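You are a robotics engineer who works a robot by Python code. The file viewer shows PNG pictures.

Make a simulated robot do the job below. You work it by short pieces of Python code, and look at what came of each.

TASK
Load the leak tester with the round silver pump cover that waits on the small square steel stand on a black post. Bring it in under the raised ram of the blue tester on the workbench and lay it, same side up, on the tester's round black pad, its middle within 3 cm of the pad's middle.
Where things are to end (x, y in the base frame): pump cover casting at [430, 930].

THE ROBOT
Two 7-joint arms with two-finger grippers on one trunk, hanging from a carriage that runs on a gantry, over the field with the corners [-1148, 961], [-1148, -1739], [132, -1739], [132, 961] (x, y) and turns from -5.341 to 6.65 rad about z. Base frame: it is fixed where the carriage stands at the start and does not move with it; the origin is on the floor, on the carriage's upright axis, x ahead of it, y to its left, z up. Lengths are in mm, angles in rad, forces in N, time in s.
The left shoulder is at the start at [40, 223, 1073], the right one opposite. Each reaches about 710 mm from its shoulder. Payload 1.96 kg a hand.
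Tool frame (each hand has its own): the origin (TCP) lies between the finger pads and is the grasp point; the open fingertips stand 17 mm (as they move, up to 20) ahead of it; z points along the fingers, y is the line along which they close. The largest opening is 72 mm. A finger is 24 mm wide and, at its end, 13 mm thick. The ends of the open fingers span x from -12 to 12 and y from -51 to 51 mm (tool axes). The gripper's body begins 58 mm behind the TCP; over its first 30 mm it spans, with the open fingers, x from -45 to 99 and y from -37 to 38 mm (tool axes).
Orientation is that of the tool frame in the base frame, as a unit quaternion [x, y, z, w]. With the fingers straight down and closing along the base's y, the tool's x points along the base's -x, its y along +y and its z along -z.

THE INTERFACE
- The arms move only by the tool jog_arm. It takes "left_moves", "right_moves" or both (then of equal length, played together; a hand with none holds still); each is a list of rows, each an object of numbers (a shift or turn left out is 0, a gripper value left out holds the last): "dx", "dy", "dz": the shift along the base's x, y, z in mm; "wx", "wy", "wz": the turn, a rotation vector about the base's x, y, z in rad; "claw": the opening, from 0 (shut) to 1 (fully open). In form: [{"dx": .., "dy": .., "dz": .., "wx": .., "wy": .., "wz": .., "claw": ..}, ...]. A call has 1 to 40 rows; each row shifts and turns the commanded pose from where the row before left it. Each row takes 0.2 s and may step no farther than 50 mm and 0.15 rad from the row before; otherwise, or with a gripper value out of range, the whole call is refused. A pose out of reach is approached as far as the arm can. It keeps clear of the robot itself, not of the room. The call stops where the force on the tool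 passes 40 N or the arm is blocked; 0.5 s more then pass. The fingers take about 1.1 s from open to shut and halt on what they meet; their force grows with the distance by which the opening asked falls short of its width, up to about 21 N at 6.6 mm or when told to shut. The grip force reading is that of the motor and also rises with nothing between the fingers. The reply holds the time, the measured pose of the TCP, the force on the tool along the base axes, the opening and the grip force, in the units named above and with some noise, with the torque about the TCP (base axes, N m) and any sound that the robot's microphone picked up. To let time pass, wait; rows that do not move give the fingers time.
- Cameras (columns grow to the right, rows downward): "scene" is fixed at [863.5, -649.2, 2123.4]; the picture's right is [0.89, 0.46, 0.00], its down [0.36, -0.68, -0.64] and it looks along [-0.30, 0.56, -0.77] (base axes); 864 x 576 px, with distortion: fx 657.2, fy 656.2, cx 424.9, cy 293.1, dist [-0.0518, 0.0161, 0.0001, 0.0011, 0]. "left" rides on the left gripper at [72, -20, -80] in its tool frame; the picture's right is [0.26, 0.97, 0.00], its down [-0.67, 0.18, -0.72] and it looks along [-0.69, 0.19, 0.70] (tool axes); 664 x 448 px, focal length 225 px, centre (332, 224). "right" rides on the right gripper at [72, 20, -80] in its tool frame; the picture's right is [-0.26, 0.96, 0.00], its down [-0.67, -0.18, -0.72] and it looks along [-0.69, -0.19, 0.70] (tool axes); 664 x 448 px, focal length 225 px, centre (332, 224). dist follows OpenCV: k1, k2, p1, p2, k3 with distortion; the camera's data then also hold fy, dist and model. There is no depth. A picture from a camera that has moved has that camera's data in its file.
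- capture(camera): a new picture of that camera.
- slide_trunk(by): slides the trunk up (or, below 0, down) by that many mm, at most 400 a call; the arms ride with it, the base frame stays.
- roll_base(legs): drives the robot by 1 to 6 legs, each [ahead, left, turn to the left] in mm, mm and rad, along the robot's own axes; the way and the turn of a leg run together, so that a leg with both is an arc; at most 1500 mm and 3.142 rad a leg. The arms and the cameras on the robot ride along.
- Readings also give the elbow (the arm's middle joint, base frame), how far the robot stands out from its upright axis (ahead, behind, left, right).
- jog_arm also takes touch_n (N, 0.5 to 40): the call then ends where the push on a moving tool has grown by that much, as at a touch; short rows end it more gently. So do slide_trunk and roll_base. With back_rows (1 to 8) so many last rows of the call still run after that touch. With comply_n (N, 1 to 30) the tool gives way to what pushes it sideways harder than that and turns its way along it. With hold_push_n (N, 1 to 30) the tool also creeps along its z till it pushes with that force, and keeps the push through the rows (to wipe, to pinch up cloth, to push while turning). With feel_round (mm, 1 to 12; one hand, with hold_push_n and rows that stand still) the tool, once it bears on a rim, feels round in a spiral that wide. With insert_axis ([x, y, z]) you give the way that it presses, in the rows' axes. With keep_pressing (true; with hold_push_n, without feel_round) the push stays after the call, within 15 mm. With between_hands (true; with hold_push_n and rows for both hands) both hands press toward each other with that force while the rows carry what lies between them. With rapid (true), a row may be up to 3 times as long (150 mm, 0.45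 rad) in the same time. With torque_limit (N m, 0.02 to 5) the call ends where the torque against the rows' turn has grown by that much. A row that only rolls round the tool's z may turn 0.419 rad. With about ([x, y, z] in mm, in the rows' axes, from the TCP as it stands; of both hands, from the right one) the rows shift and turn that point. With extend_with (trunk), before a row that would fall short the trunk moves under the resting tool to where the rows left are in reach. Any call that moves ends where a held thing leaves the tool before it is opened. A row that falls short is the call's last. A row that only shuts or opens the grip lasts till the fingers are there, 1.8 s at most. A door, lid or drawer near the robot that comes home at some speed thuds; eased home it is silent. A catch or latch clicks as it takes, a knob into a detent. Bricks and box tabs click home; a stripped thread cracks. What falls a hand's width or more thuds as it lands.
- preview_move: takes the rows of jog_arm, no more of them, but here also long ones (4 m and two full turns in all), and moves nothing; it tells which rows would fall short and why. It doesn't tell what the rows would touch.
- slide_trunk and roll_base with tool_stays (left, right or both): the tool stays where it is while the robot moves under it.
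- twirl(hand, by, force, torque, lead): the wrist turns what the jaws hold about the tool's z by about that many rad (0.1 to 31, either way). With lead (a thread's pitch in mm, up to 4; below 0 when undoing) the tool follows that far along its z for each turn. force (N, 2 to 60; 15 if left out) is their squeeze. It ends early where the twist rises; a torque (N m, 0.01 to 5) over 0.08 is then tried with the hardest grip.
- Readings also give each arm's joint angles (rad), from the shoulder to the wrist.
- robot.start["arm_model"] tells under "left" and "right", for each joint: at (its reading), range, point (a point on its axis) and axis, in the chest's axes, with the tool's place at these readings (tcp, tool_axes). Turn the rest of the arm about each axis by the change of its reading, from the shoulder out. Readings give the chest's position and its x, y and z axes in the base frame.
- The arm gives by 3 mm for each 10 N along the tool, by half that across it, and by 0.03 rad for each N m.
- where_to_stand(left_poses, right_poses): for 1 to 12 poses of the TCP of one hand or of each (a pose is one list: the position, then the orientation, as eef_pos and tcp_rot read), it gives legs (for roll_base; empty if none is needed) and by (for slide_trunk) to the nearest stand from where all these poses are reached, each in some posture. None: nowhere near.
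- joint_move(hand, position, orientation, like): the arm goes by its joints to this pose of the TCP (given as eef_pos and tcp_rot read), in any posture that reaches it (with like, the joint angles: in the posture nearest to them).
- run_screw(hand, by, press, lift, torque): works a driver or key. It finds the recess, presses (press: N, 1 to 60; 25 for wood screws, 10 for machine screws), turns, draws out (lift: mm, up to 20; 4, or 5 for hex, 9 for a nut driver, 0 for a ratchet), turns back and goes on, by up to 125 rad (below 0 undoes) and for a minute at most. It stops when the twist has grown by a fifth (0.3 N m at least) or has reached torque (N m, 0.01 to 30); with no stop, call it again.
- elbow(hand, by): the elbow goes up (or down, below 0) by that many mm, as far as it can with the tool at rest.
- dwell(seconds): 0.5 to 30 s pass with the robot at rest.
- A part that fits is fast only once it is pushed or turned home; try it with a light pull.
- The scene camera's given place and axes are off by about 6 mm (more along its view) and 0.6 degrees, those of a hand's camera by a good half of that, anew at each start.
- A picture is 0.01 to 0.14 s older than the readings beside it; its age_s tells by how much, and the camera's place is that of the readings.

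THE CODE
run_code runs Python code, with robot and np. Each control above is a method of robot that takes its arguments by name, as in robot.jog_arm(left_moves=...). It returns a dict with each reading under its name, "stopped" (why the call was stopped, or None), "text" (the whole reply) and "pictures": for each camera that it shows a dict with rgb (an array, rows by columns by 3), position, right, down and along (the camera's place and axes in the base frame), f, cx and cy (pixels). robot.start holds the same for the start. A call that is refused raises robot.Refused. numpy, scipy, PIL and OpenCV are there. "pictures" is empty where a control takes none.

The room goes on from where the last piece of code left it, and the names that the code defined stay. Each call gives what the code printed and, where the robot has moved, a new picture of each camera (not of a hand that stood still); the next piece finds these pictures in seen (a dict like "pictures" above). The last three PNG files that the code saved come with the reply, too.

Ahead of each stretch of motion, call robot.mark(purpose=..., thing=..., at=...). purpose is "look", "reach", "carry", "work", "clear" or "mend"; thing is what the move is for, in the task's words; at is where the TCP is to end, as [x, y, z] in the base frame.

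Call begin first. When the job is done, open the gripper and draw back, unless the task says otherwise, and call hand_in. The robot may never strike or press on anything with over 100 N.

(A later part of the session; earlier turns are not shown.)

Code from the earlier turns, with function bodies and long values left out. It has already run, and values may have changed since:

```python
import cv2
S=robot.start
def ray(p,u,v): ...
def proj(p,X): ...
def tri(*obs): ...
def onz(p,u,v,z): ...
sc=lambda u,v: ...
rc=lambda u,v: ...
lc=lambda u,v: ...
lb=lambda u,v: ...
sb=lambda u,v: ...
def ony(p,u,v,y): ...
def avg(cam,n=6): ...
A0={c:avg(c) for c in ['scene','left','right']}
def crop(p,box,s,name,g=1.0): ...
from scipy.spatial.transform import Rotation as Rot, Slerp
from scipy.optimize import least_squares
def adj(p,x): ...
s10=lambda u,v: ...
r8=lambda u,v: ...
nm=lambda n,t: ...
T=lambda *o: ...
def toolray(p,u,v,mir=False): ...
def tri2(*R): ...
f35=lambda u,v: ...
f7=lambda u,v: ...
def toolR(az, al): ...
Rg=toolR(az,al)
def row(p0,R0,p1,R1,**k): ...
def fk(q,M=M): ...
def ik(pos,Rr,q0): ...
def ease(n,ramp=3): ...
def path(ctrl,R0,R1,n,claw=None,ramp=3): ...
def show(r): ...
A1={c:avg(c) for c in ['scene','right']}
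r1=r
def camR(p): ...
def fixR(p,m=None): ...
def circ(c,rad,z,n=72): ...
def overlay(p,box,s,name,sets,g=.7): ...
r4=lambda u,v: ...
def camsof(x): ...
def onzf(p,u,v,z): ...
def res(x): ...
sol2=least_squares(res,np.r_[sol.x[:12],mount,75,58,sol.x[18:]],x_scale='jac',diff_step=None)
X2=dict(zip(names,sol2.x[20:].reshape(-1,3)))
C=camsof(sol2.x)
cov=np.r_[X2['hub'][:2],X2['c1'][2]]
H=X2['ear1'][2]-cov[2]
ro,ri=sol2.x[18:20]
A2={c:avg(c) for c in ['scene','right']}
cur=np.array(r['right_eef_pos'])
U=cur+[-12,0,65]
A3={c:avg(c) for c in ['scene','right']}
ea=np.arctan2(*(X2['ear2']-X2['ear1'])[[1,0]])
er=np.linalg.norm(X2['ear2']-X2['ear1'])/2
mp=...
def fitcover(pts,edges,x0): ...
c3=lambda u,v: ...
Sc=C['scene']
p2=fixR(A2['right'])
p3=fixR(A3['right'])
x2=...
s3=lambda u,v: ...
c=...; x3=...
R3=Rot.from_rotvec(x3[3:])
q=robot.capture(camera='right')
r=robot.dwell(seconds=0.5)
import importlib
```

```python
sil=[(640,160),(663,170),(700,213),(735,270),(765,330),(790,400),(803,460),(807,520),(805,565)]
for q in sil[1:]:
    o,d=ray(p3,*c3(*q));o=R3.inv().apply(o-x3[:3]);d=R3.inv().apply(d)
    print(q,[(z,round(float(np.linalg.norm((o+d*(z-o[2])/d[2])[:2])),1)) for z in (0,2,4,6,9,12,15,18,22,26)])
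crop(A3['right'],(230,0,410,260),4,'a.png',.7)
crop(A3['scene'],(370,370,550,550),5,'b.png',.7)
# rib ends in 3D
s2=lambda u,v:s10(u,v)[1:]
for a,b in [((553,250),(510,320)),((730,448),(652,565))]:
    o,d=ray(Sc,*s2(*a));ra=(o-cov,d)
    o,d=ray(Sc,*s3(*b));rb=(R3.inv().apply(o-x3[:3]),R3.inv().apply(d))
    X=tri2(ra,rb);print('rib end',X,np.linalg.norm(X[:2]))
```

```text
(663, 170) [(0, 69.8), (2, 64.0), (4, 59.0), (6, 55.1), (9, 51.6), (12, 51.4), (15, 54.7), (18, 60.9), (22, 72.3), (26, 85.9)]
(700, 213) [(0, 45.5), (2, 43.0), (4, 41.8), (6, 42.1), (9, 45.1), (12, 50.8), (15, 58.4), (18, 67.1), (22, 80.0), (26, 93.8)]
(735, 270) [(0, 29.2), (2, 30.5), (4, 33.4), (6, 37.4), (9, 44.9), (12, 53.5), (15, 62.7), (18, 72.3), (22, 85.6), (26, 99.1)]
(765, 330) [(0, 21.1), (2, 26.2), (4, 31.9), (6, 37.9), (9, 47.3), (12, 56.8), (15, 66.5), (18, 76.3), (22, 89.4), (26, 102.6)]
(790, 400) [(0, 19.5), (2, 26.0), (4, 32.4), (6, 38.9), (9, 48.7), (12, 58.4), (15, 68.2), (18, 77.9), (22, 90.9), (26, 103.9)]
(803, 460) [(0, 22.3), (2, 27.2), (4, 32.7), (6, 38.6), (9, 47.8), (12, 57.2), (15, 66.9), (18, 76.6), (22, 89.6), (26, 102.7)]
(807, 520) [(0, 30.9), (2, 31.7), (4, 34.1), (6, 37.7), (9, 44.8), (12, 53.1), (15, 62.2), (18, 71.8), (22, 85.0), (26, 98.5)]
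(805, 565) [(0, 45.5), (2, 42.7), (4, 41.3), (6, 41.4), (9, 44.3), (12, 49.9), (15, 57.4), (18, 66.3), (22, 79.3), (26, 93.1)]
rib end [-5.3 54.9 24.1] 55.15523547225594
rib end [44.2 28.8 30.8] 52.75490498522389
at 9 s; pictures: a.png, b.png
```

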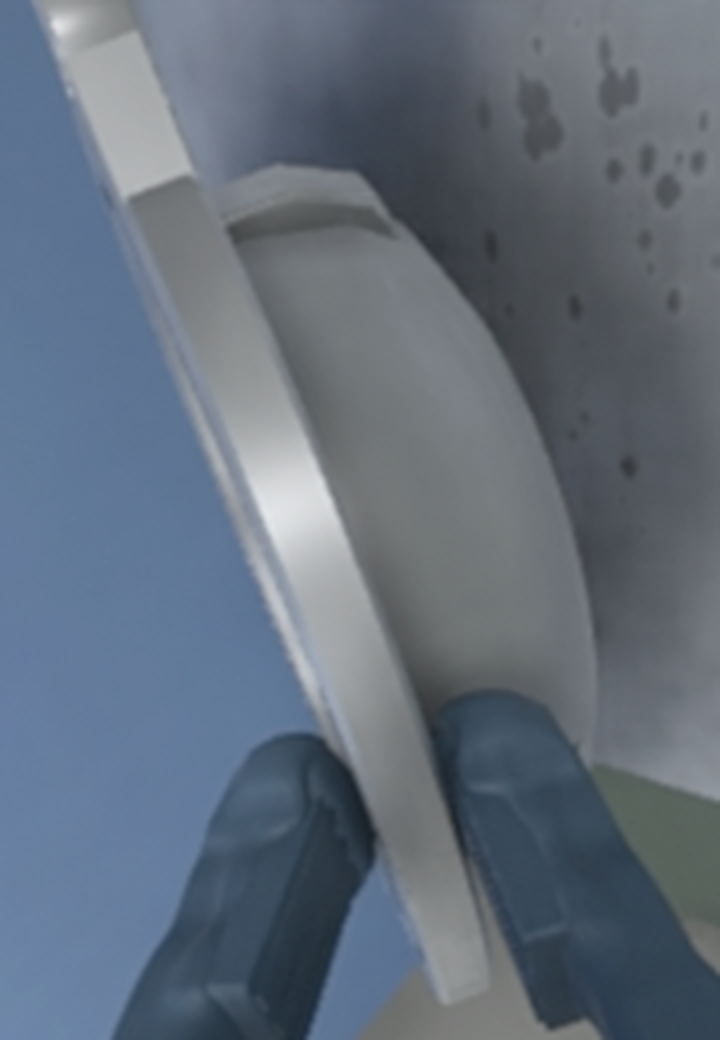

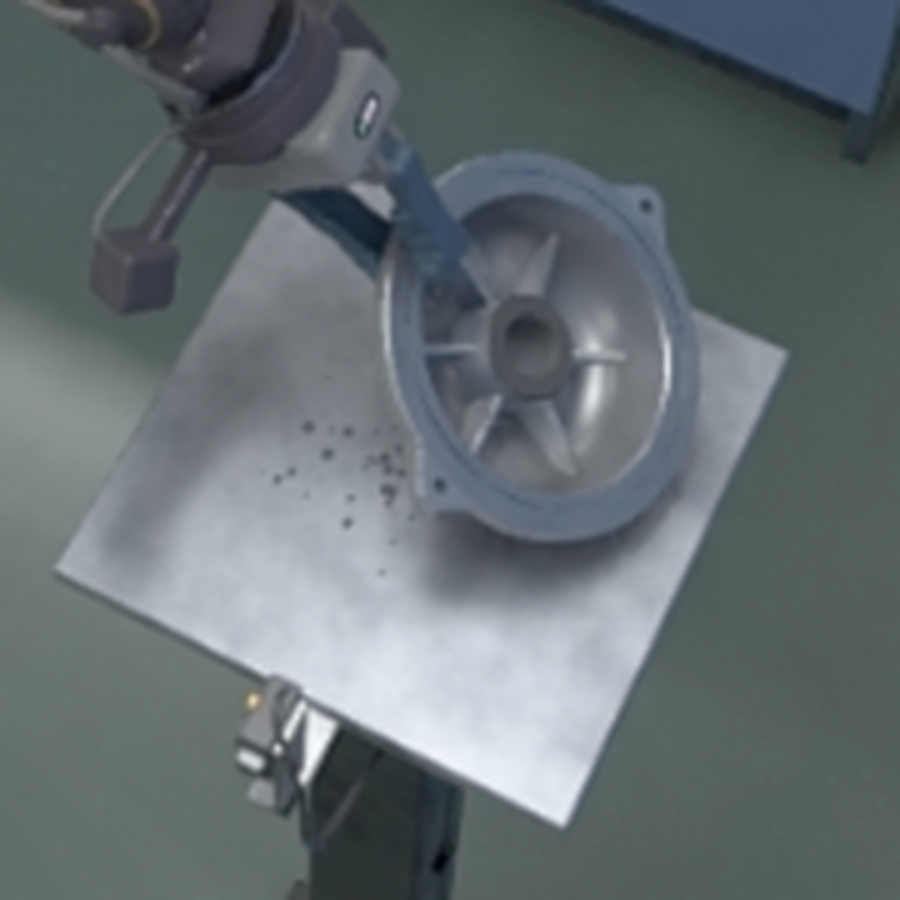

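```python
# boss on the outside of the bowl
for q in [(535,172),(650,170),(570,126),(628,131)]:
    o,d=ray(p3,*c3(*q));o=R3.inv().apply(o-x3[:3]);d=R3.inv().apply(d)
    ts=np.linspace(50,250,2001);Q=o+ts[:,None]*d;rr=np.linalg.norm(Q[:,:2],axis=1);i=rr.argmin()
    print(q,'min r',rr[i].round(1),'z',Q[i,2].round(1),'az',np.degrees(np.arctan2(Q[i,1],Q[i,0])).round())
sB=lambda u,v:(Sc,470+u/4.5-.5,v/4.5-.5)
zp=889;c=onz(*sB(335,647),zp);print('pad',c)
for n,q in dict(pl1=(118,693),pl2=(433,797),pl3=(583,540),colbl=(355,537),colbr=(447,561),colback=(478,515)).items(): print(n,onz(*sB(*q),zp-1))
for n,q in dict(ramtop=(361,482),rambot=(360,497),cyltop=(417,148)).items(): print(n,ony(*sB(*q),c[1]))
for n,q in dict(armbl=(308,420),armbr=(408,447),armtl=(316,345),armtr=(418,372)).items(): print(n,ony(*sB(*q),c[1]-33))
b=onz(*sB(150,600),857);print('box',b,ony(*sB(172,372),b[1]),onz(*sB(250,268),ony(*sB(172,372),b[1])[2]),onz(Sc,442,117,857))
print('bench front',onz(Sc,583,254,857),onz(Sc,400,190,857))
def boxpts(lo,hi,n=6):
    lo=np.array(lo,float);hi=np.array(hi,float);L=[]
    for ax in range(3):
        o=[i for i in range(3) if i!=ax]
        for a in (lo,hi):
            for b in (lo,hi):
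                Q=np.zeros((n,3));Q[:,ax]=np.linspace(lo[ax],hi[ax],n);Q[:,o[0]]=a[o[0]];Q[:,o[1]]=b[o[1]];L.append(Q)
    return np.vstack(L)
def handsets(side):
    s=1 if side=='right' else -1
    return [(boxpts([-30,-38,-88],[35,38,-60]),(255,0,0)),(np.vstack([circ([0,0,0],42,z,24) for z in (-88,-118)]),(255,255,0)),(boxpts([-62,-22,-125],[-38,22,-80]),(0,255,0)),(boxpts([68,s*22-15,-103],[99,s*22+15,-72]),(0,255,255))]
for nm_,pic,rr,side,box,s in [('a.png',A1['scene'],r1,'right',(345,325,470,445),8),('b.png',A0['scene'],S,'right',(220,330,340,470),7),('c.png',A0['scene'],S,'left',(310,140,420,275),7)]:
    pp=dict(Sc);pp['rgb']=pic['rgb'];Rr=Rot.from_quat(rr[side+'_tcp_rot'])
    overlay(pp,box,s,nm_,[(Rr.apply(Q)+rr[side+'_eef_pos'],col) for Q,col in handsets(side)])
```

```text
(535, 172) min r 58.2 z 35.6 az -79.0
(650, 170) min r 51.8 z 13.2 az -77.0
(570, 126) min r 62.7 z 26.7 az -81.0
(628, 131) min r 58.9 z 16.0 az -80.0
pad [429.  929.3 889. ]
pl1 [320.2 818.2 888. ]
pl2 [539.3 816.4 888. ]
pl3 [ 537.8 1124.4  888. ]
colbl [ 396.3 1052.6  888. ]
colbr [ 462.4 1056.5  888. ]
colback [ 463.3 1117.7  888. ]
ramtop [ 428.1  929.3 1018.5]
rambot [ 429.1  929.3 1007.6]
cyltop [ 428.7  929.3 1246.3]
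armbl [ 397.7  896.3 1073.8]
armbr [ 462.8  896.3 1075.1]
armtl [ 395.8  896.3 1125.8]
armtr [ 460.8  896.3 1126.8]
box [284.7 959.3 857. ] [ 283.3  959.3 1037.7] [ 280.3 1100.4 1037.7] [ 78.6 944.8 857. ]
bench front [678.2 581.1 857. ] [130.8 576.1 857. ]
at 9 s; pictures: a.png, b.png, c.png
```

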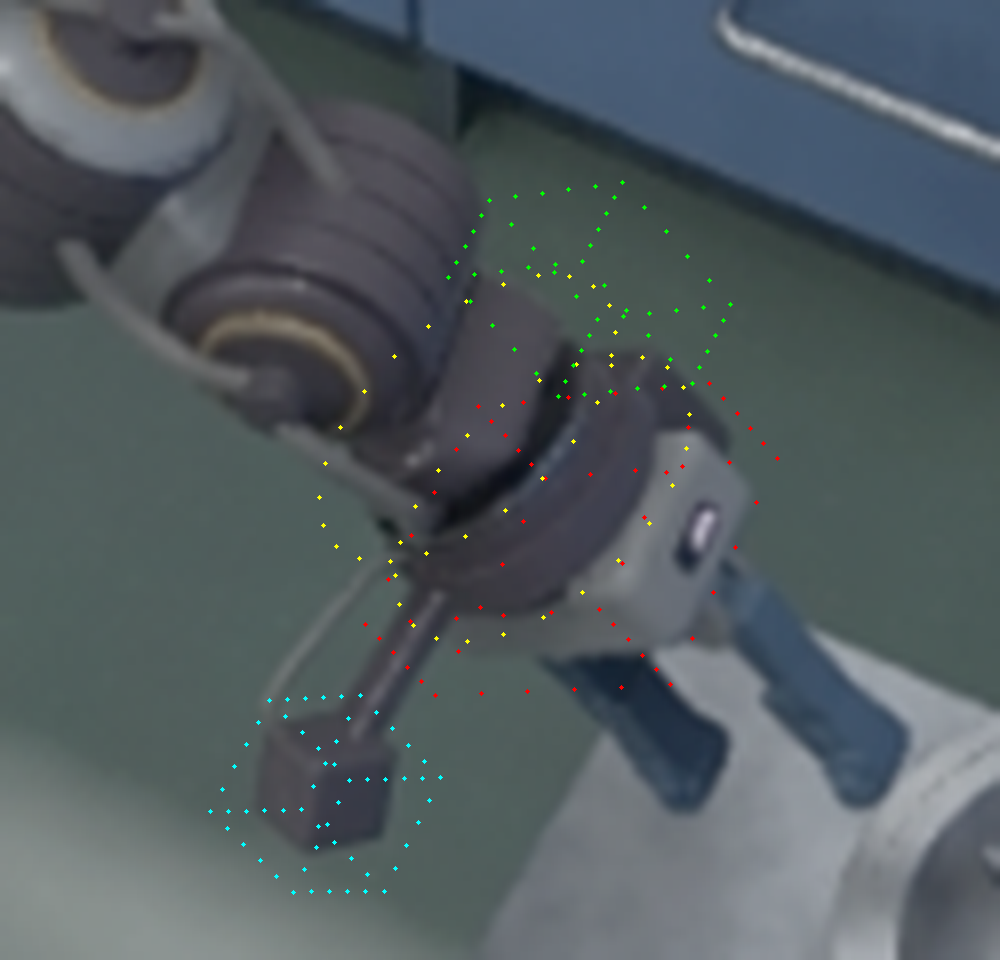

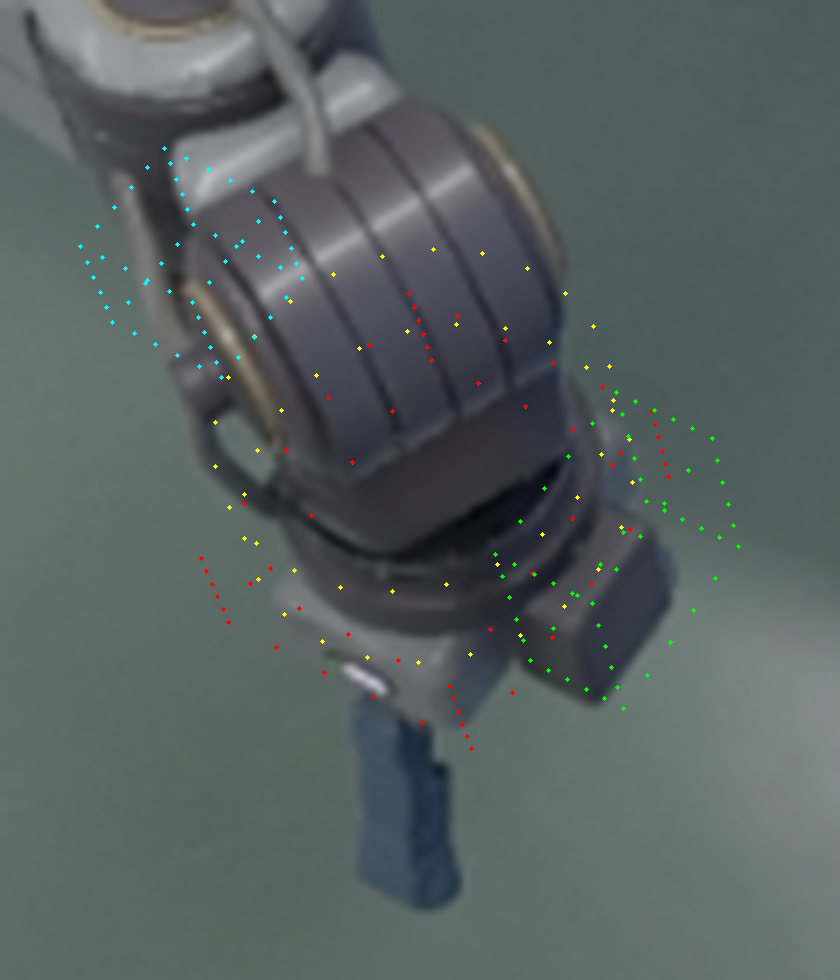

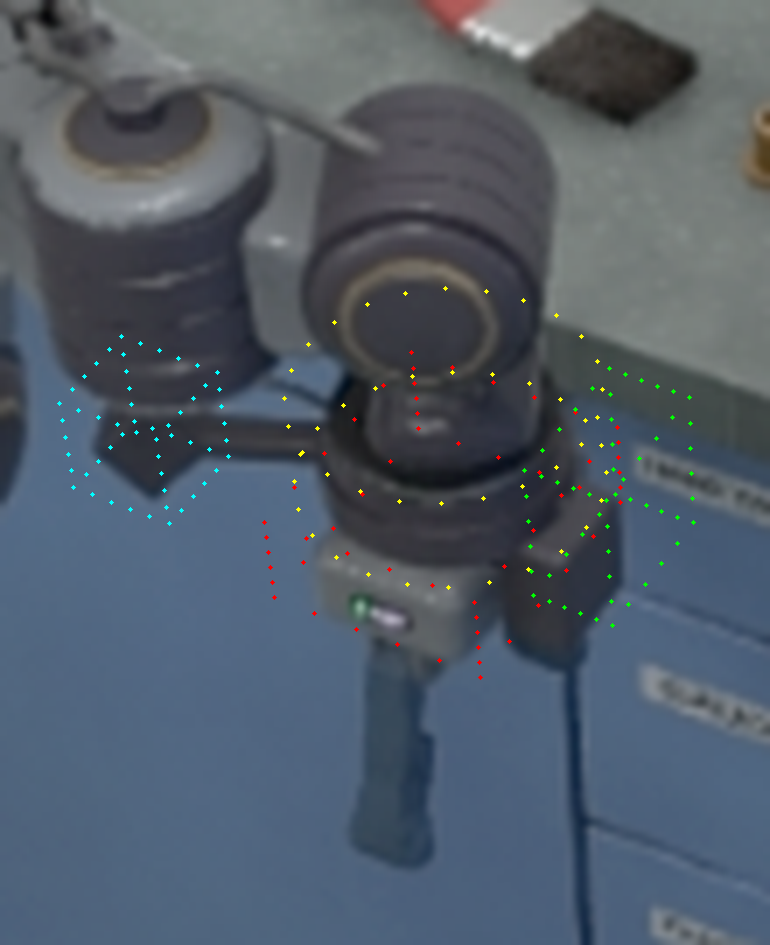

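```python
for q in [(672,595),(662,575),(676,625)]:
    o,d=ray(C['r1'],*r4(*q)[1:]);o=o-cov
    print('bump',[(z,round(float(np.linalg.norm((o+d*(z-o[2])/d[2])[:2]))),round(float(np.degrees(np.arctan2(*(o+d*(z-o[2])/d[2])[[1,0]]))))) for z in (8,12,16,20,25,30)])
def sideR(side,psi,al):
    e=np.array([np.cos(psi),np.sin(psi),0]);u=np.array([0,0,1.])
    z=-np.sin(al)*e-np.cos(al)*u;tn=np.cross(u,e)
    x=tn if side=='left' else -tn      # camera toward the robot
    return Rot.from_matrix(np.c_[x,np.cross(z,x),z])
def sideP(c,psi,rT=65,zT=41): return np.array(c)+[rT*np.cos(psi),rT*np.sin(psi),zT]
def handpts(side):
    s=1 if side=='right' else -1
    return np.vstack([boxpts([-23,-38,-86],[23,38,-60]),circ([0,0,0],35,-86,24),circ([0,0,0],35,-106,24),circ([0,0,0],33,-135,24),boxpts([-46,-18,-102],[-24,18,-62]),boxpts([68,s*22-15,-105],[99,s*22+15,-73],3),boxpts([-12,-36,-58],[12,36,0],4)])
def fk2(q,M):
    R=np.eye(3);tt=np.zeros(3);pts=[];ax=[]
    for i in range(7):
        a=np.array(M['axis'][i]);pt=np.array(M['point'][i]);Ri=cv2.Rodrigues(a/np.linalg.norm(a)*(q[i]-M['at'][i]))[0]
        pts.append(R@pt+tt);ax.append(R@a);tt=tt+R@(pt-Ri@pt);R=R@Ri
    return R@np.array(M['tcp'])+tt,R@np.array(M['tool_axes']).T,np.array(pts),np.array(ax)
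def cyl(a,b,rad,n=3):
    d=(b-a)/np.linalg.norm(b-a);u=np.cross(d,[.3,.5,.81]);u/=np.linalg.norm(u);v=np.cross(d,u);an=np.linspace(0,2*np.pi,16,endpoint=False)
    return np.vstack([a+(b-a)*s+rad*(np.outer(np.cos(an),u)+np.outer(np.sin(an),v)) for s in np.linspace(0,1,n)])
def armpts(q,side):
    a,R,p,ax=fk2(q,S['arm_model'][side])
    return np.vstack([cyl(p[5]-42*ax[5],p[5]+42*ax[5],32),cyl(p[4]-42*ax[4],p[4]+42*ax[4],32),cyl(p[3],p[4],35,12),cyl(p[3]-45*ax[3],p[3]+45*ax[3],45)]),handpts(side)@R.T+a
def dbox(Q,lo,hi): return np.linalg.norm(np.maximum(0,np.maximum(np.array(lo)-Q,Q-np.array(hi))),axis=1).min()
def dcyl(Q,c,rad,z0,z1): return np.hypot(np.maximum(0,np.linalg.norm(Q[:,:2]-c,axis=1)-rad),np.maximum(0,np.maximum(z0-Q[:,2],Q[:,2]-z1))).min()
def clear(Q):
    d=dict(ram=dcyl(Q,[430,930],38,1005,1020),block=dbox(Q,[396,895,1072],[464,1120,1128]),cyl=dcyl(Q,[430,930],31,1128,1300),col=dbox(Q,[396,1052,888],[464,1120,1128]),box=dbox(Q,[70,950,857],[287,1105,1040]))
    k=min(d,key=d.get);return k,round(float(d[k]))
def ik2(side,pos,Rr,q0,w=1.0):
    M=S['arm_model'][side];lo,hi=np.array(M['range']).T;Rm=Rr.as_matrix()
    def f(q):
        a,b,_,_=fk2(q,M);return np.r_[a-pos,300*cv2.Rodrigues(b@Rm.T)[0].ravel(),w*(q-q0)]
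    s=least_squares(f,np.clip(q0,lo+1e-2,hi-1e-2),bounds=(lo,hi),max_nfev=60);return s.x,float(np.linalg.norm(s.fun[:6]))
pad=np.array([430,930,889.])
def evalplace(base,th,zc,cfg,c=pad):
    Rb=Rot.from_euler('z',th,degrees=True);o=np.r_[base,zc]
    for side,(psi,al) in cfg.items():
        Pw=sideP(c,np.radians(psi));Rw=sideR(side,np.radians(psi),np.radians(al))
        q,e=ik2(side,Rb.inv().apply(Pw-o),Rb.inv()*Rw,np.array([2.1,0.1,0,1.0,0,-1.2,0]))
        a,hd=armpts(q,side);a=Rb.apply(a)+o;hd=Rb.apply(hd)+o
        print('  ',side,psi,al,'err',round(e,1),q.round(2),'arm',clear(a),'hand',clear(hd),clear(hd+[0,0,25]))
for base,th in [((125,520),80),((125,560),70)]:
  for cfg in [dict(left=(195,30),right=(15,30)),dict(left=(200,35),right=(15,38)),dict(left=(205,30),right=(10,32))]:
    print(base,th);evalplace(base,th,1062,cfg)
```

```text
bump [(8, 53, 165), (12, 55, 169), (16, 58, 173), (20, 61, 176), (25, 65, 180), (30, 69, -177)]
bump [(8, 50, 170), (12, 53, 173), (16, 56, 177), (20, 59, 180), (25, 63, -177), (30, 68, -174)]
bump [(8, 55, 158), (12, 57, 162), (16, 59, 166), (20, 62, 170), (25, 65, 174), (30, 69, 178)]
(125, 520) 80
   left 195 30 err 0.0 [ 2.21 -0.38  0.81  1.18  0.25 -0.54  0.93] arm ('box', 20) hand ('box', 10) ('box', 10)
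   right 15 30 err 0.0 [ 2.07  0.46  0.18  0.91 -0.3  -1.5  -0.4 ] arm ('block', 60) hand ('ram', 25) ('ram', 16)
(125, 520) 80
   left 200 35 err 0.0 [ 2.24 -0.35  0.85  1.31  0.26 -0.35  1.01] arm ('box', 31) hand ('box', 22) ('ram', 17)
   right 15 38 err 0.0 [ 1.95  0.51  0.36  0.76 -0.22 -1.64 -0.44] arm ('block', 72) hand ('ram', 33) ('ram', 17)
(125, 520) 80
   left 205 30 err 0.0 [ 2.23 -0.4   0.92  1.22  0.44 -0.44  1.04] arm ('box', 41) hand ('ram', 25) ('ram', 16)
   right 10 32 err 0.0 [ 2.11  0.5   0.18  0.98 -0.29 -1.45 -0.34] arm ('block', 68) hand ('ram', 27) ('ram', 17)
(125, 560) 70
   left 195 30 err 0.0 [ 2.36 -0.21  0.81  1.57  0.27 -0.33  1.08] arm ('box', 19) hand ('box', 10) ('box', 10)
   right 15 30 err 0.0 [ 2.04  0.31  0.27  0.89 -0.31 -1.5  -0.39] arm ('block', 60) hand ('ram', 25) ('ram', 16)
(125, 560) 70
   left 200 35 err 0.0 [ 2.38 -0.2   0.84  1.66  0.3  -0.16  1.18] arm ('box', 30) hand ('box', 22) ('ram', 17)
   right 15 38 err 0.0 [ 1.91  0.35  0.43  0.74 -0.23 -1.66 -0.44] arm ('block', 72) hand ('ram', 33) ('ram', 17)
(125, 560) 70
   left 205 30 err 0.0 [ 2.4  -0.26  0.87  1.59  0.38 -0.28  1.28] arm ('box', 41) hand ('ram', 25) ('ram', 16)
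   right 10 32 err 0.0 [ 2.07  0.35  0.27  0.97 -0.3  -1.45 -0.34] arm ('block', 68) hand ('ram', 27) ('ram', 17)
at 9 s; pictures: none, as the robot has not moved
```

```python
prof=np.array([(20,0),(26,2),(32,4),(37.5,6),(44.5,9),(50,12),(54.7,15),(57,18)],float)
tcp=np.array(r['right_eef_pos']);Rh=Rot.from_quat(r['right_tcp_rot'])
rel_p=R3.inv().apply(tcp-x3[:3]);rel_R=R3.inv()*Rh
t0=np.linalg.norm(x3[3:5]);axr=np.r_[x3[3:5],0]/t0;dn=np.cross(axr,[0,0,1])
N=400;pos=x3[:3].copy();Rc=R3;traj=[(pos.copy(),Rc)]
for i in range(N):
    tl=t0*(1-(i+.5)/N);k=(-prof[:,0]*np.sin(tl)+prof[:,1]*np.cos(tl)).argmin()
    cp=pos+Rot.from_rotvec(axr*tl).apply(prof[k,0]*dn+[0,0,prof[k,1]])
    dR=Rot.from_rotvec(-axr*t0/N);pos=cp+dR.apply(pos-cp);Rc=dR*Rc;traj.append((pos.copy(),Rc))
print('cover ends',pos.round(1),np.degrees(Rc.as_rotvec()).round(1))
hp=[(traj[int(round(s*N))][0]+traj[int(round(s*N))][1].apply(rel_p),traj[int(round(s*N))][1]*rel_R) for s in ease(10)]
rows=[row(*hp[i],*hp[i+1]) for i in range(10)]
print('tcp ends',hp[-1][0].round(1),'lowest hand point',(hp[-1][1].apply(handpts('right')[:-48])+hp[-1][0])[:,2].min())
pv=robot.preview_move(right_moves=rows)['text'];print(pv)
if 'every row is in reach' in pv:
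    robot.mark(purpose='mend',thing='pump cover',at=[float(x) for x in hp[-1][0]])
    r=robot.jog_arm(right_moves=rows);show(r)
```

```text
cover ends [642.3 -80.  900.3] [-0.2 -0.   0.5]
tcp ends [565.3 -89.  948.9] lowest hand point 927.8945862850035
every row is in reach
stopped None
time 11.1
right_eef_pos [567.6, -89.5, 951.1]
right_tcp_rot [0.583, -0.537, 0.412, -0.449]
right_contact_force [-1.5, -2.5, 5.1]
right_torque [0.08, -0.1, -0.03]
right_gripper_width 9.5
right_grip_force 20.9
right_joint angles [2.248, -0.171, 0.367, 1.719, 0.443, 0.775, -1.36]
right_elbow [258.3, -168.7, 1212.1]
robot x, y, heading [2.4, 1.9, 0.002]
chest position [-0.1, 0.5, 1073.4]
at 11 s; pictures: scene, right
```

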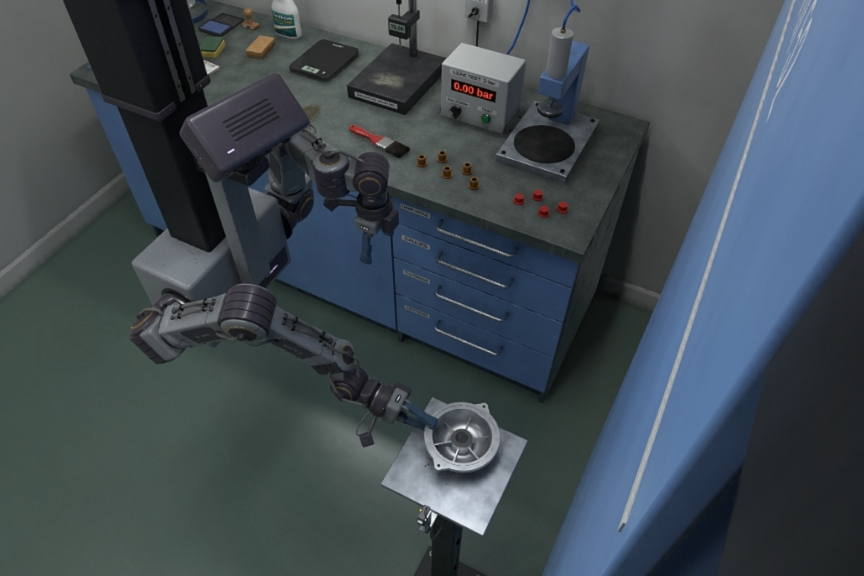

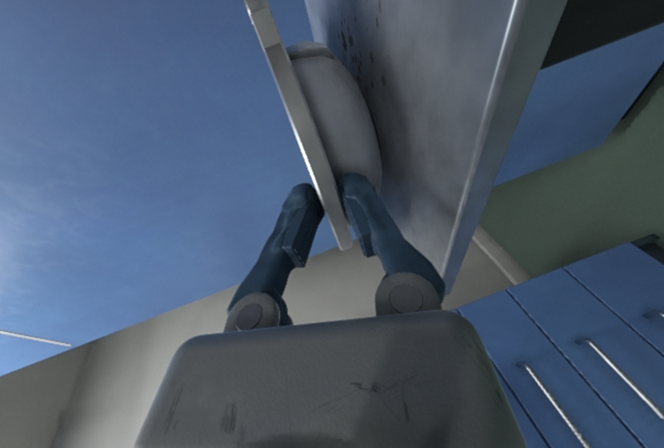

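```python
rad=np.radians
cov2=np.array([644.5,-80.5,901.]);psi=dict(left=rad(123),right=rad(-57));AL=dict(left=rad(35),right=rad(34))
def tobot(P,R,b,th):
    Rb=Rot.from_euler('z',th,degrees=True).inv();return Rb.apply(P-np.r_[b,0])+[2.4,1.9,0],Rb*R
bp,thp=np.array([126,0]),19;bf,thf=np.array([126,575]),80;turn=79
seq={}
for sd in ('left','right'):
    Rw=sideR(sd,psi[sd],AL[sd]);Pw=sideP(cov2,psi[sd]);z=Rw.as_matrix()[:,2]
    Rf=sideR(sd,psi[sd]+rad(turn),AL[sd]);Pf=sideP(pad,psi[sd]+rad(turn));zf=Rf.as_matrix()[:,2]
    seq[sd]=[(np.array(r[sd+'_eef_pos']),Rot.from_quat(r[sd+'_tcp_rot'])),tobot(Pw-80*z,Rw,bp,thp),tobot(Pw,Rw,bp,thp),tobot(Pw+[0,0,40],Rw,bp,thp),tobot(Pf+[0,0,40],Rf,bf,thf),tobot(Pf,Rf,bf,thf),tobot(Pf-70*zf,Rf,bf,thf)]
    for P_,R_ in seq[sd][1:]:
        q,e=ik2(sd,P_-[0,1,1073.4],R_,np.array([2.1,0.1,0,1.0,0,-1.2,0]));print(sd,P_.round(),q.round(2),round(e,1),fk2(q,S['arm_model'][sd])[2][3].round())
print(robot.preview_move(**{sd+'_moves':[row(*seq[sd][i],*seq[sd][i+1]) for i in range(6)] for sd in seq})['text'])
evalplace(bf,thf,1073,dict(left=(202,35),right=(22,34)))
pp=dict(Sc);pp['rgb']=seen['scene']['rgb']
overlay(pp,(100,180,340,400),4,'a.png',[(boxpts([-60,-150,1000],[100,150,1140],8),(255,0,0))],.5)
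```

```text
left [ 440. -135. 1008.] [ 2.31 -0.18  0.82  1.26  0.1  -0.66  0.76] 0.0 [240. 155. 156.]
left [ 451. -180.  942.] [ 2.09 -0.37  0.77  1.01  0.12 -0.62  0.73] 0.0 [255. 111.  99.]
left [ 451. -180.  982.] [ 2.16 -0.36  0.8   0.98  0.13 -0.71  0.75] 0.0 [248. 113. 116.]
left [ 370. -181.  970.] [ 2.42 -0.33  0.98  1.51  0.33 -0.29  1.17] 0.0 [210. 116. 168.]
left [ 370. -181.  930.] [ 2.32 -0.37  0.95  1.52  0.33 -0.19  1.15] 0.0 [223. 108. 149.]
left [ 349. -147.  987.] [ 2.54 -0.21  1.    1.72  0.3  -0.25  1.22] 0.0 [194. 146. 197.]
right [ 493. -349. 1008.] [ 1.99  0.54  0.35  0.49 -0.1  -1.82 -0.42] 0.0 [ 259. -349.   69.]
right [ 482. -306.  942.] [ 2.1   0.56  0.22  0.95 -0.26 -1.45 -0.31] 0.0 [ 247. -357.   89.]
right [ 482. -306.  982.] [ 2.17  0.56  0.24  0.93 -0.22 -1.53 -0.29] 0.0 [ 241. -355.  104.]
right [ 439. -291.  970.] [ 2.26  0.5   0.08  1.13 -0.38 -1.54 -0.44] 0.0 [ 235. -346.  125.]
right [ 439. -291.  930.] [ 2.18  0.49  0.06  1.14 -0.4  -1.45 -0.48] 0.0 [ 245. -345.  109.]
right [ 460. -324.  988.] [ 2.13  0.53  0.2   0.82 -0.29 -1.74 -0.52] 0.0 [ 247. -350.   97.]
every row is in reach
   left 202 35 err 0.0 [ 2.33 -0.37  0.95  1.52  0.33 -0.19  1.16] arm ('box', 35) hand ('box', 26) ('ram', 17)
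   right 22 34 err 0.0 [ 2.19  0.5   0.04  1.16 -0.41 -1.44 -0.47] arm ('block', 63) hand ('ram', 29) ('ram', 17)
at 11 s; pictures: scene, a.png
```

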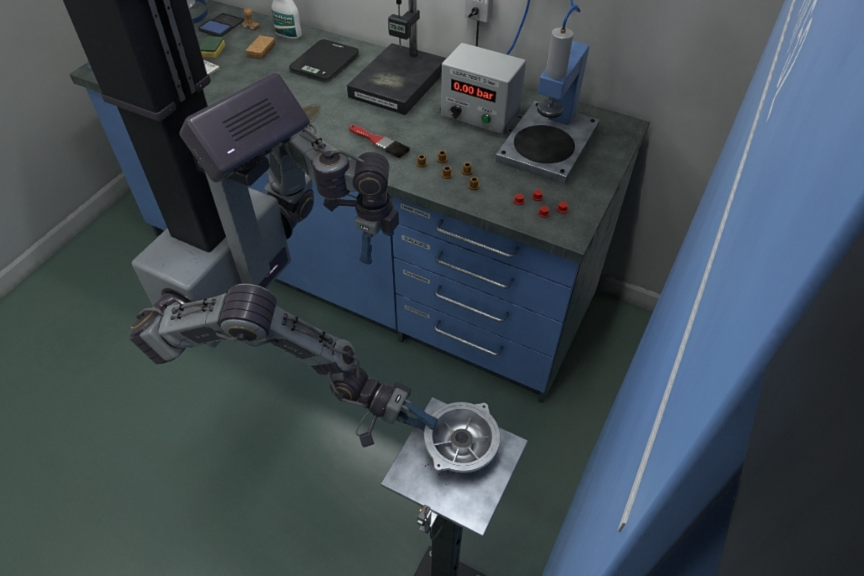

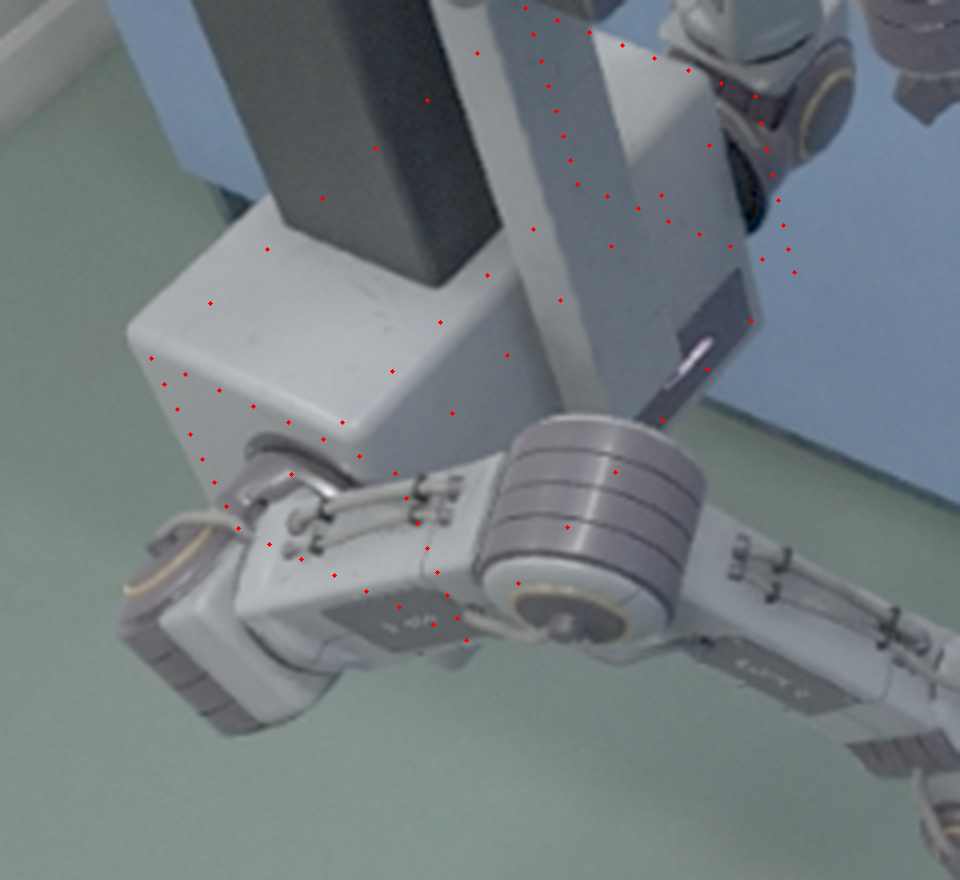

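```python
bp,thp=np.array([126,-25]),21
def rmax(rows): return round(max(np.linalg.norm([q.get(k,0) for k in ('wx','wy','wz')]) for q in rows),3),round(max(np.linalg.norm([q.get(k,0) for k in ('dx','dy','dz')]) for q in rows),1)
pre={}
for sd in ('left','right'):
    Rw=sideR(sd,psi[sd],AL[sd]);pre[sd]=tobot(sideP(cov2,psi[sd])-72*Rw.as_matrix()[:,2]+[0,0,12],Rw,bp,thp)
pr=np.array(r['right_eef_pos']);Rr=Rot.from_quat(r['right_tcp_rot']);zr=Rr.as_matrix()[:,2]
pl=np.array(r['left_eef_pos']);Rl=Rot.from_quat(r['left_tcp_rot'])
b1=pr-10*zr;b2=pr-26*zr
RR=[dict(claw=0.52),row(pr,Rr,b1,Rr),row(b1,Rr,b2,Rr)]+path([b2,b2-60*zr,pre['right'][0]],Rr,pre['right'][1],15,ramp=1.8)
LL=[dict(dx=0.),dict(dx=0.),dict(dx=0.)]+path([pl,pre['left'][0]+[0,30,80],pre['left'][0]],Rl,pre['left'][1],15)
for q in LL[6:]:q['claw']=0.52
print(rmax(RR),rmax(LL))
pv=robot.preview_move(left_moves=LL,right_moves=RR)['text'];print(pv)
def leg(frm,to):
    d=Rot.from_euler('z',-frm[2]).apply([to[0]-frm[0],to[1]-frm[1],0]);return [float(d[0]),float(d[1]),float(to[2]-frm[2])]
if 'every row is in reach' in pv and rmax(RR)[0]<=.15:
    robot.mark(purpose='mend',thing='pump cover',at=[float(x) for x in pre['right'][0]])
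    r=robot.jog_arm(left_moves=LL,right_moves=RR);print(r['text'])
```

```text
(np.float64(0.164), np.float64(19.9)) (np.float64(0.052), np.float64(25.5))
every row is in reach
at 11 s; pictures: scene
```

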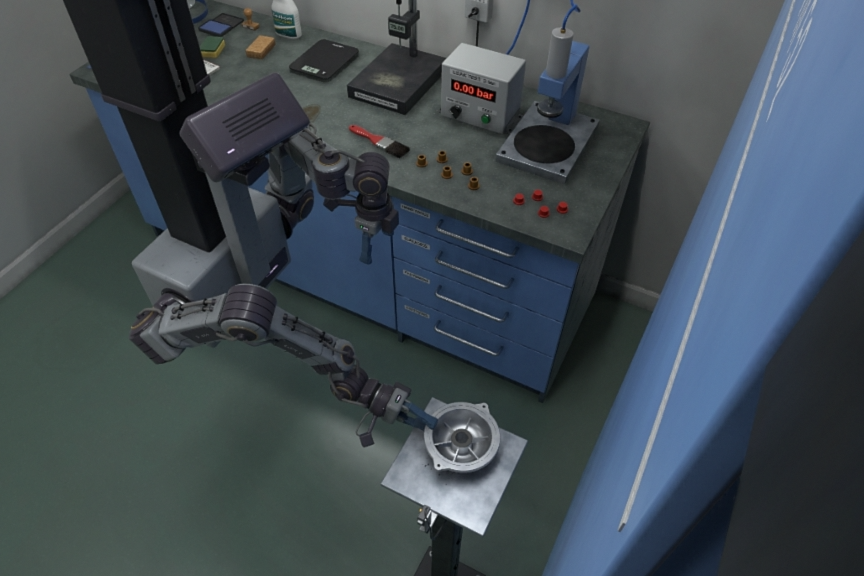

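```python
n=18
RR=[dict(claw=0.52),row(pr,Rr,b1,Rr),row(b1,Rr,b2,Rr)]+path([b2,b2-60*zr,pre['right'][0]],Rr,pre['right'][1],n,ramp=1.8)
LL=[dict(dx=0.),dict(dx=0.),dict(dx=0.)]+path([pl,pre['left'][0]+[0,30,80],pre['left'][0]],Rl,pre['left'][1],n)
for q in LL[6:]:q['claw']=0.52
def play(p,R,rows):
    out=[]
    for q in rows:
        p=p+[q.get(k,0) for k in ('dx','dy','dz')];R=Rot.from_rotvec([q.get(k,0) for k in ('wx','wy','wz')])*R;out.append((p,R))
    return out
from scipy.spatial.distance import cdist
ds=[];dh=[]
for (a,Ra),(b,Rb) in zip(play(pr,Rr,RR),play(pl,Rl,LL)):
    Q=Ra.apply(handpts('right'))+a;ds.append(round(dbox(Q,[536,-228,890],[758,-6,902])));dh.append(round(cdist(Q,Rb.apply(handpts('left'))+b).min()))
print(ds,dh,rmax(RR))
pv=robot.preview_move(left_moves=LL,right_moves=RR)['text'];print(pv)
if 'every row is in reach' in pv and rmax(RR)[0]<=.15 and min(ds)>8 and min(dh)>40:
    robot.mark(purpose='mend',thing='pump cover',at=[float(x) for x in pre['right'][0]])
    r=robot.jog_arm(left_moves=LL,right_moves=RR);print(r['text'])
```

```text
[14, 17, 21, 24, 37, 51, 62, 72, 80, 88, 93, 97, 100, 104, 109, 115, 124, 133, 143, 154, 159] [243, 238, 232, 222, 203, 183, 165, 151, 140, 132, 124, 121, 123, 124, 127, 130, 135, 133, 136, 147, 152] (np.float64(0.134), np.float64(16.3))
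every row is in reach
time: 17.6
left_eef_pos: [446.4, -132.2, 1012.6]
left_tcp_rot: [-0.1, 0.949, -0.297, 0.031]
left_contact_force: [0.0, 0.4, -0.1]
left_torque: [-0.04, -0.02, 0.0]
left_gripper_width: 36.9
left_grip_force: 0.0
left_joint angles: [2.075, -0.113, 1.286, 1.082, 0.784, -0.604, 0.209]
left_elbow: [268.4, 167.1, 1190.5]
right_eef_pos: [488.3, -339.1, 1010.6]
right_tcp_rot: [-0.099, 0.95, 0.294, -0.031]
right_contact_force: [1.0, 0.0, 0.2]
right_torque: [0.0, -0.01, 0.04]
right_gripper_width: 37.0
right_grip_force: 0.1
right_joint angles: [2.08, 0.464, 0.265, 0.6, 0.461, -1.768, -0.892]
right_elbow: [255.0, -333.6, 1161.2]
left joints allow a turn about the tool's z of: [4.014, -3.316]
right joints allow a turn about the tool's z of: [0.175, -3.316]
trunk travel left (down, up): [-396.0, 444.0]
robot x, y, heading: [2.4, 1.9, 0.002]
stands out: [560.0, 94.0, 279.0, 494.0]
chest position: [-0.1, 1.0, 1073.3]
chest axes: [[1.0, 0.0, 0.0], [0.0, 1.0, 0.0], [0.0, 0.0, 1.0]]
at 18 s; pictures: scene, right, left
```

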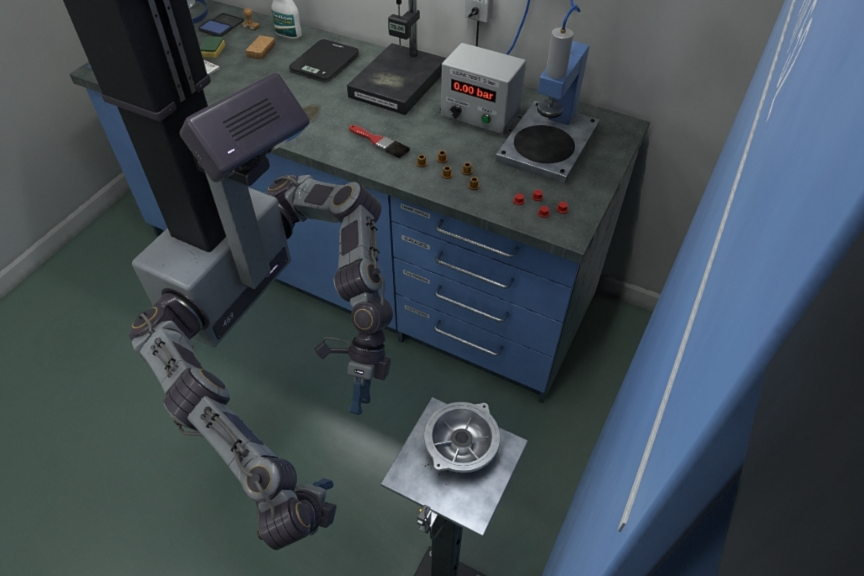

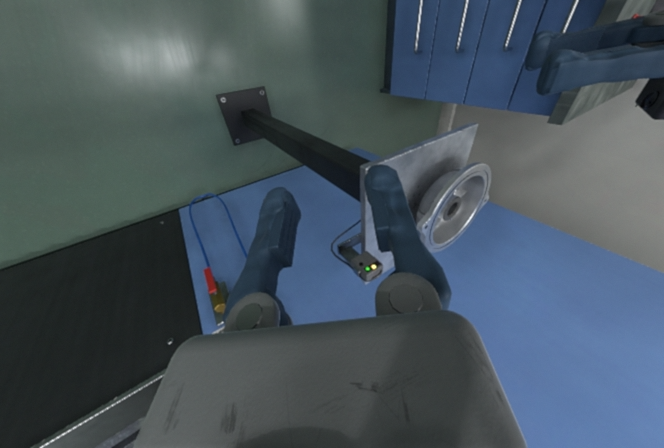

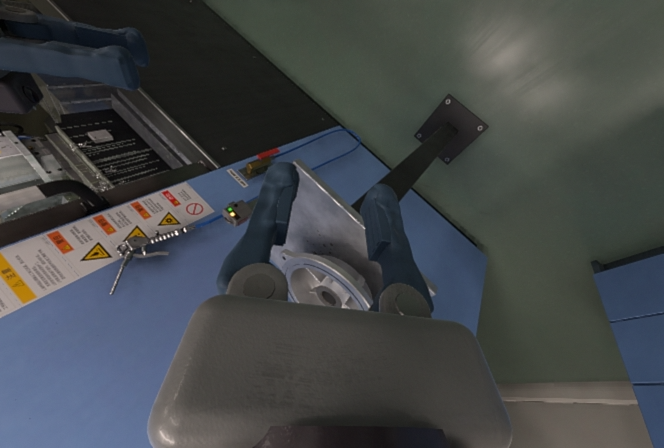

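```python
print('machine foot',onz(C['right'],400,123,0),onz(C['left'],355,157,0))
print('gun',tri((C['right'],338,305),(C['left'],45,285),(seen['left'],140,243)))
mx=onz(C['left'],355,157,0)[0]
def leg(frm,to):
    d=Rot.from_euler('z',-frm[2]).apply([to[0]-frm[0],to[1]-frm[1],0]);a=to[2]-frm[2]
    k=1 if abs(a)<1e-6 else (a/2)/np.sin(a/2)
    d=Rot.from_euler('z',-a/2).apply(d)*k
    return [float(d[0]),float(d[1]),float(a)]
if mx>900:
    robot.mark(purpose='reach',thing='pump cover',at=[float(x) for x in sideP(cov2,psi['right'])])
    L=leg(r['robot x, y, heading'],[*bp,rad(thp)]);print(L)
    r=robot.roll_base(legs=[L]);print(r['text'])
```

```text
machine foot [928.4 -50.4   0. ] [926.4 408.   -0. ]
gun (array([ 862.8, -400.5, 1015.4]), [6.9, 6.8, 3.2])
[117.2270806108842, -49.363314361501146, 0.3645191429188092]
time: 19.4
left_eef_pos: [591.3, 8.6, 1013.2]
left_tcp_rot: [-0.271, 0.915, -0.286, 0.085]
left_contact_force: [0.6, 0.0, 0.6]
left_torque: [-0.03, 0.03, -0.02]
left_gripper_width: 36.9
left_grip_force: 0.0
left_joint angles: [2.075, -0.112, 1.286, 1.084, 0.784, -0.604, 0.209]
left_elbow: [317.2, 226.6, 1188.1]
right_eef_pos: [705.5, -168.4, 1010.1]
right_tcp_rot: [-0.271, 0.916, 0.284, -0.084]
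right_contact_force: [0.5, 0.1, 0.2]
right_torque: [0.0, -0.04, 0.0]
right_gripper_width: 37.0
right_grip_force: 0.1
right_joint angles: [2.075, 0.464, 0.265, 0.595, 0.456, -1.768, -0.888]
right_elbow: [488.2, -245.6, 1164.0]
trunk travel left (down, up): [-396.0, 444.0]
robot x, y, heading: [126.8, -25.6, 0.365]
stands out: [561.0, 94.0, 279.0, 494.0]
chest position: [127.5, -25.5, 1073.1]
chest axes: [[0.9339, 0.3574, 0.0002], [-0.3574, 0.9339, 0.0], [-0.0002, -0.0001, 1.0]]
at 19 s; pictures: scene, right, left
```

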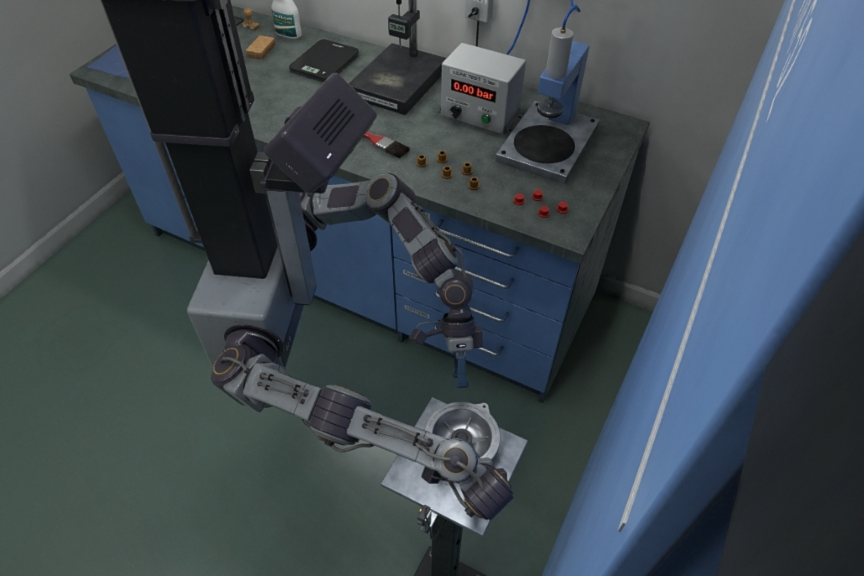

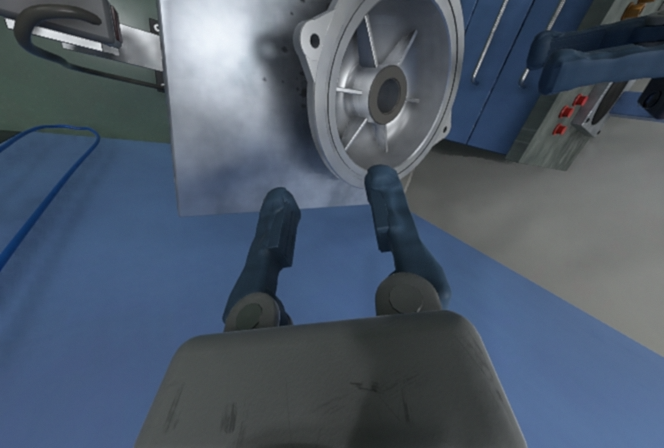

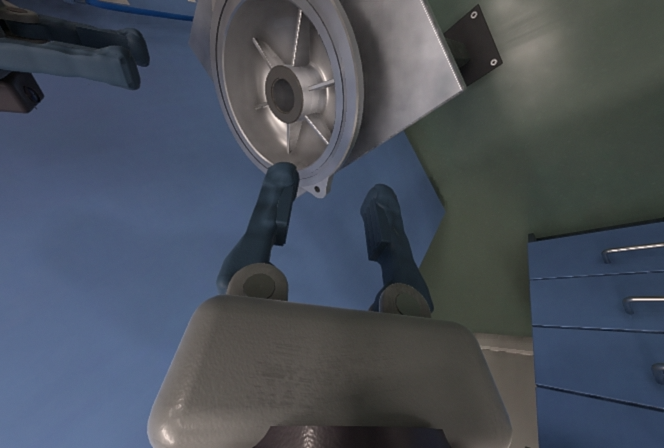

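```python
A4={c:avg(c) for c in ['left','right']};r4r=r
xl=sol2.x[6:12];mountL=np.r_[camR(A0['left']).T@xl[:3],camR(A0['left']).T@xl[3:]]
pR=fixR(A4['right']);pL=fixR(A4['left'],mountL)
ms=lambda c:[(circ(c,ro,H),(255,0,0)),(circ(c,ri,H),(255,0,0)),(circ(c,20.5,36,30),(0,255,0)),(np.array([c+mp['ear1'],c+mp['ear2']]),(255,255,0))]
overlay(pR,(270,0,490,220),4,'a.png',ms(cov2))
overlay(pL,(180,0,400,220),4,'b.png',ms(cov2))
```

```text
at 19 s; pictures: a.png, b.png
```

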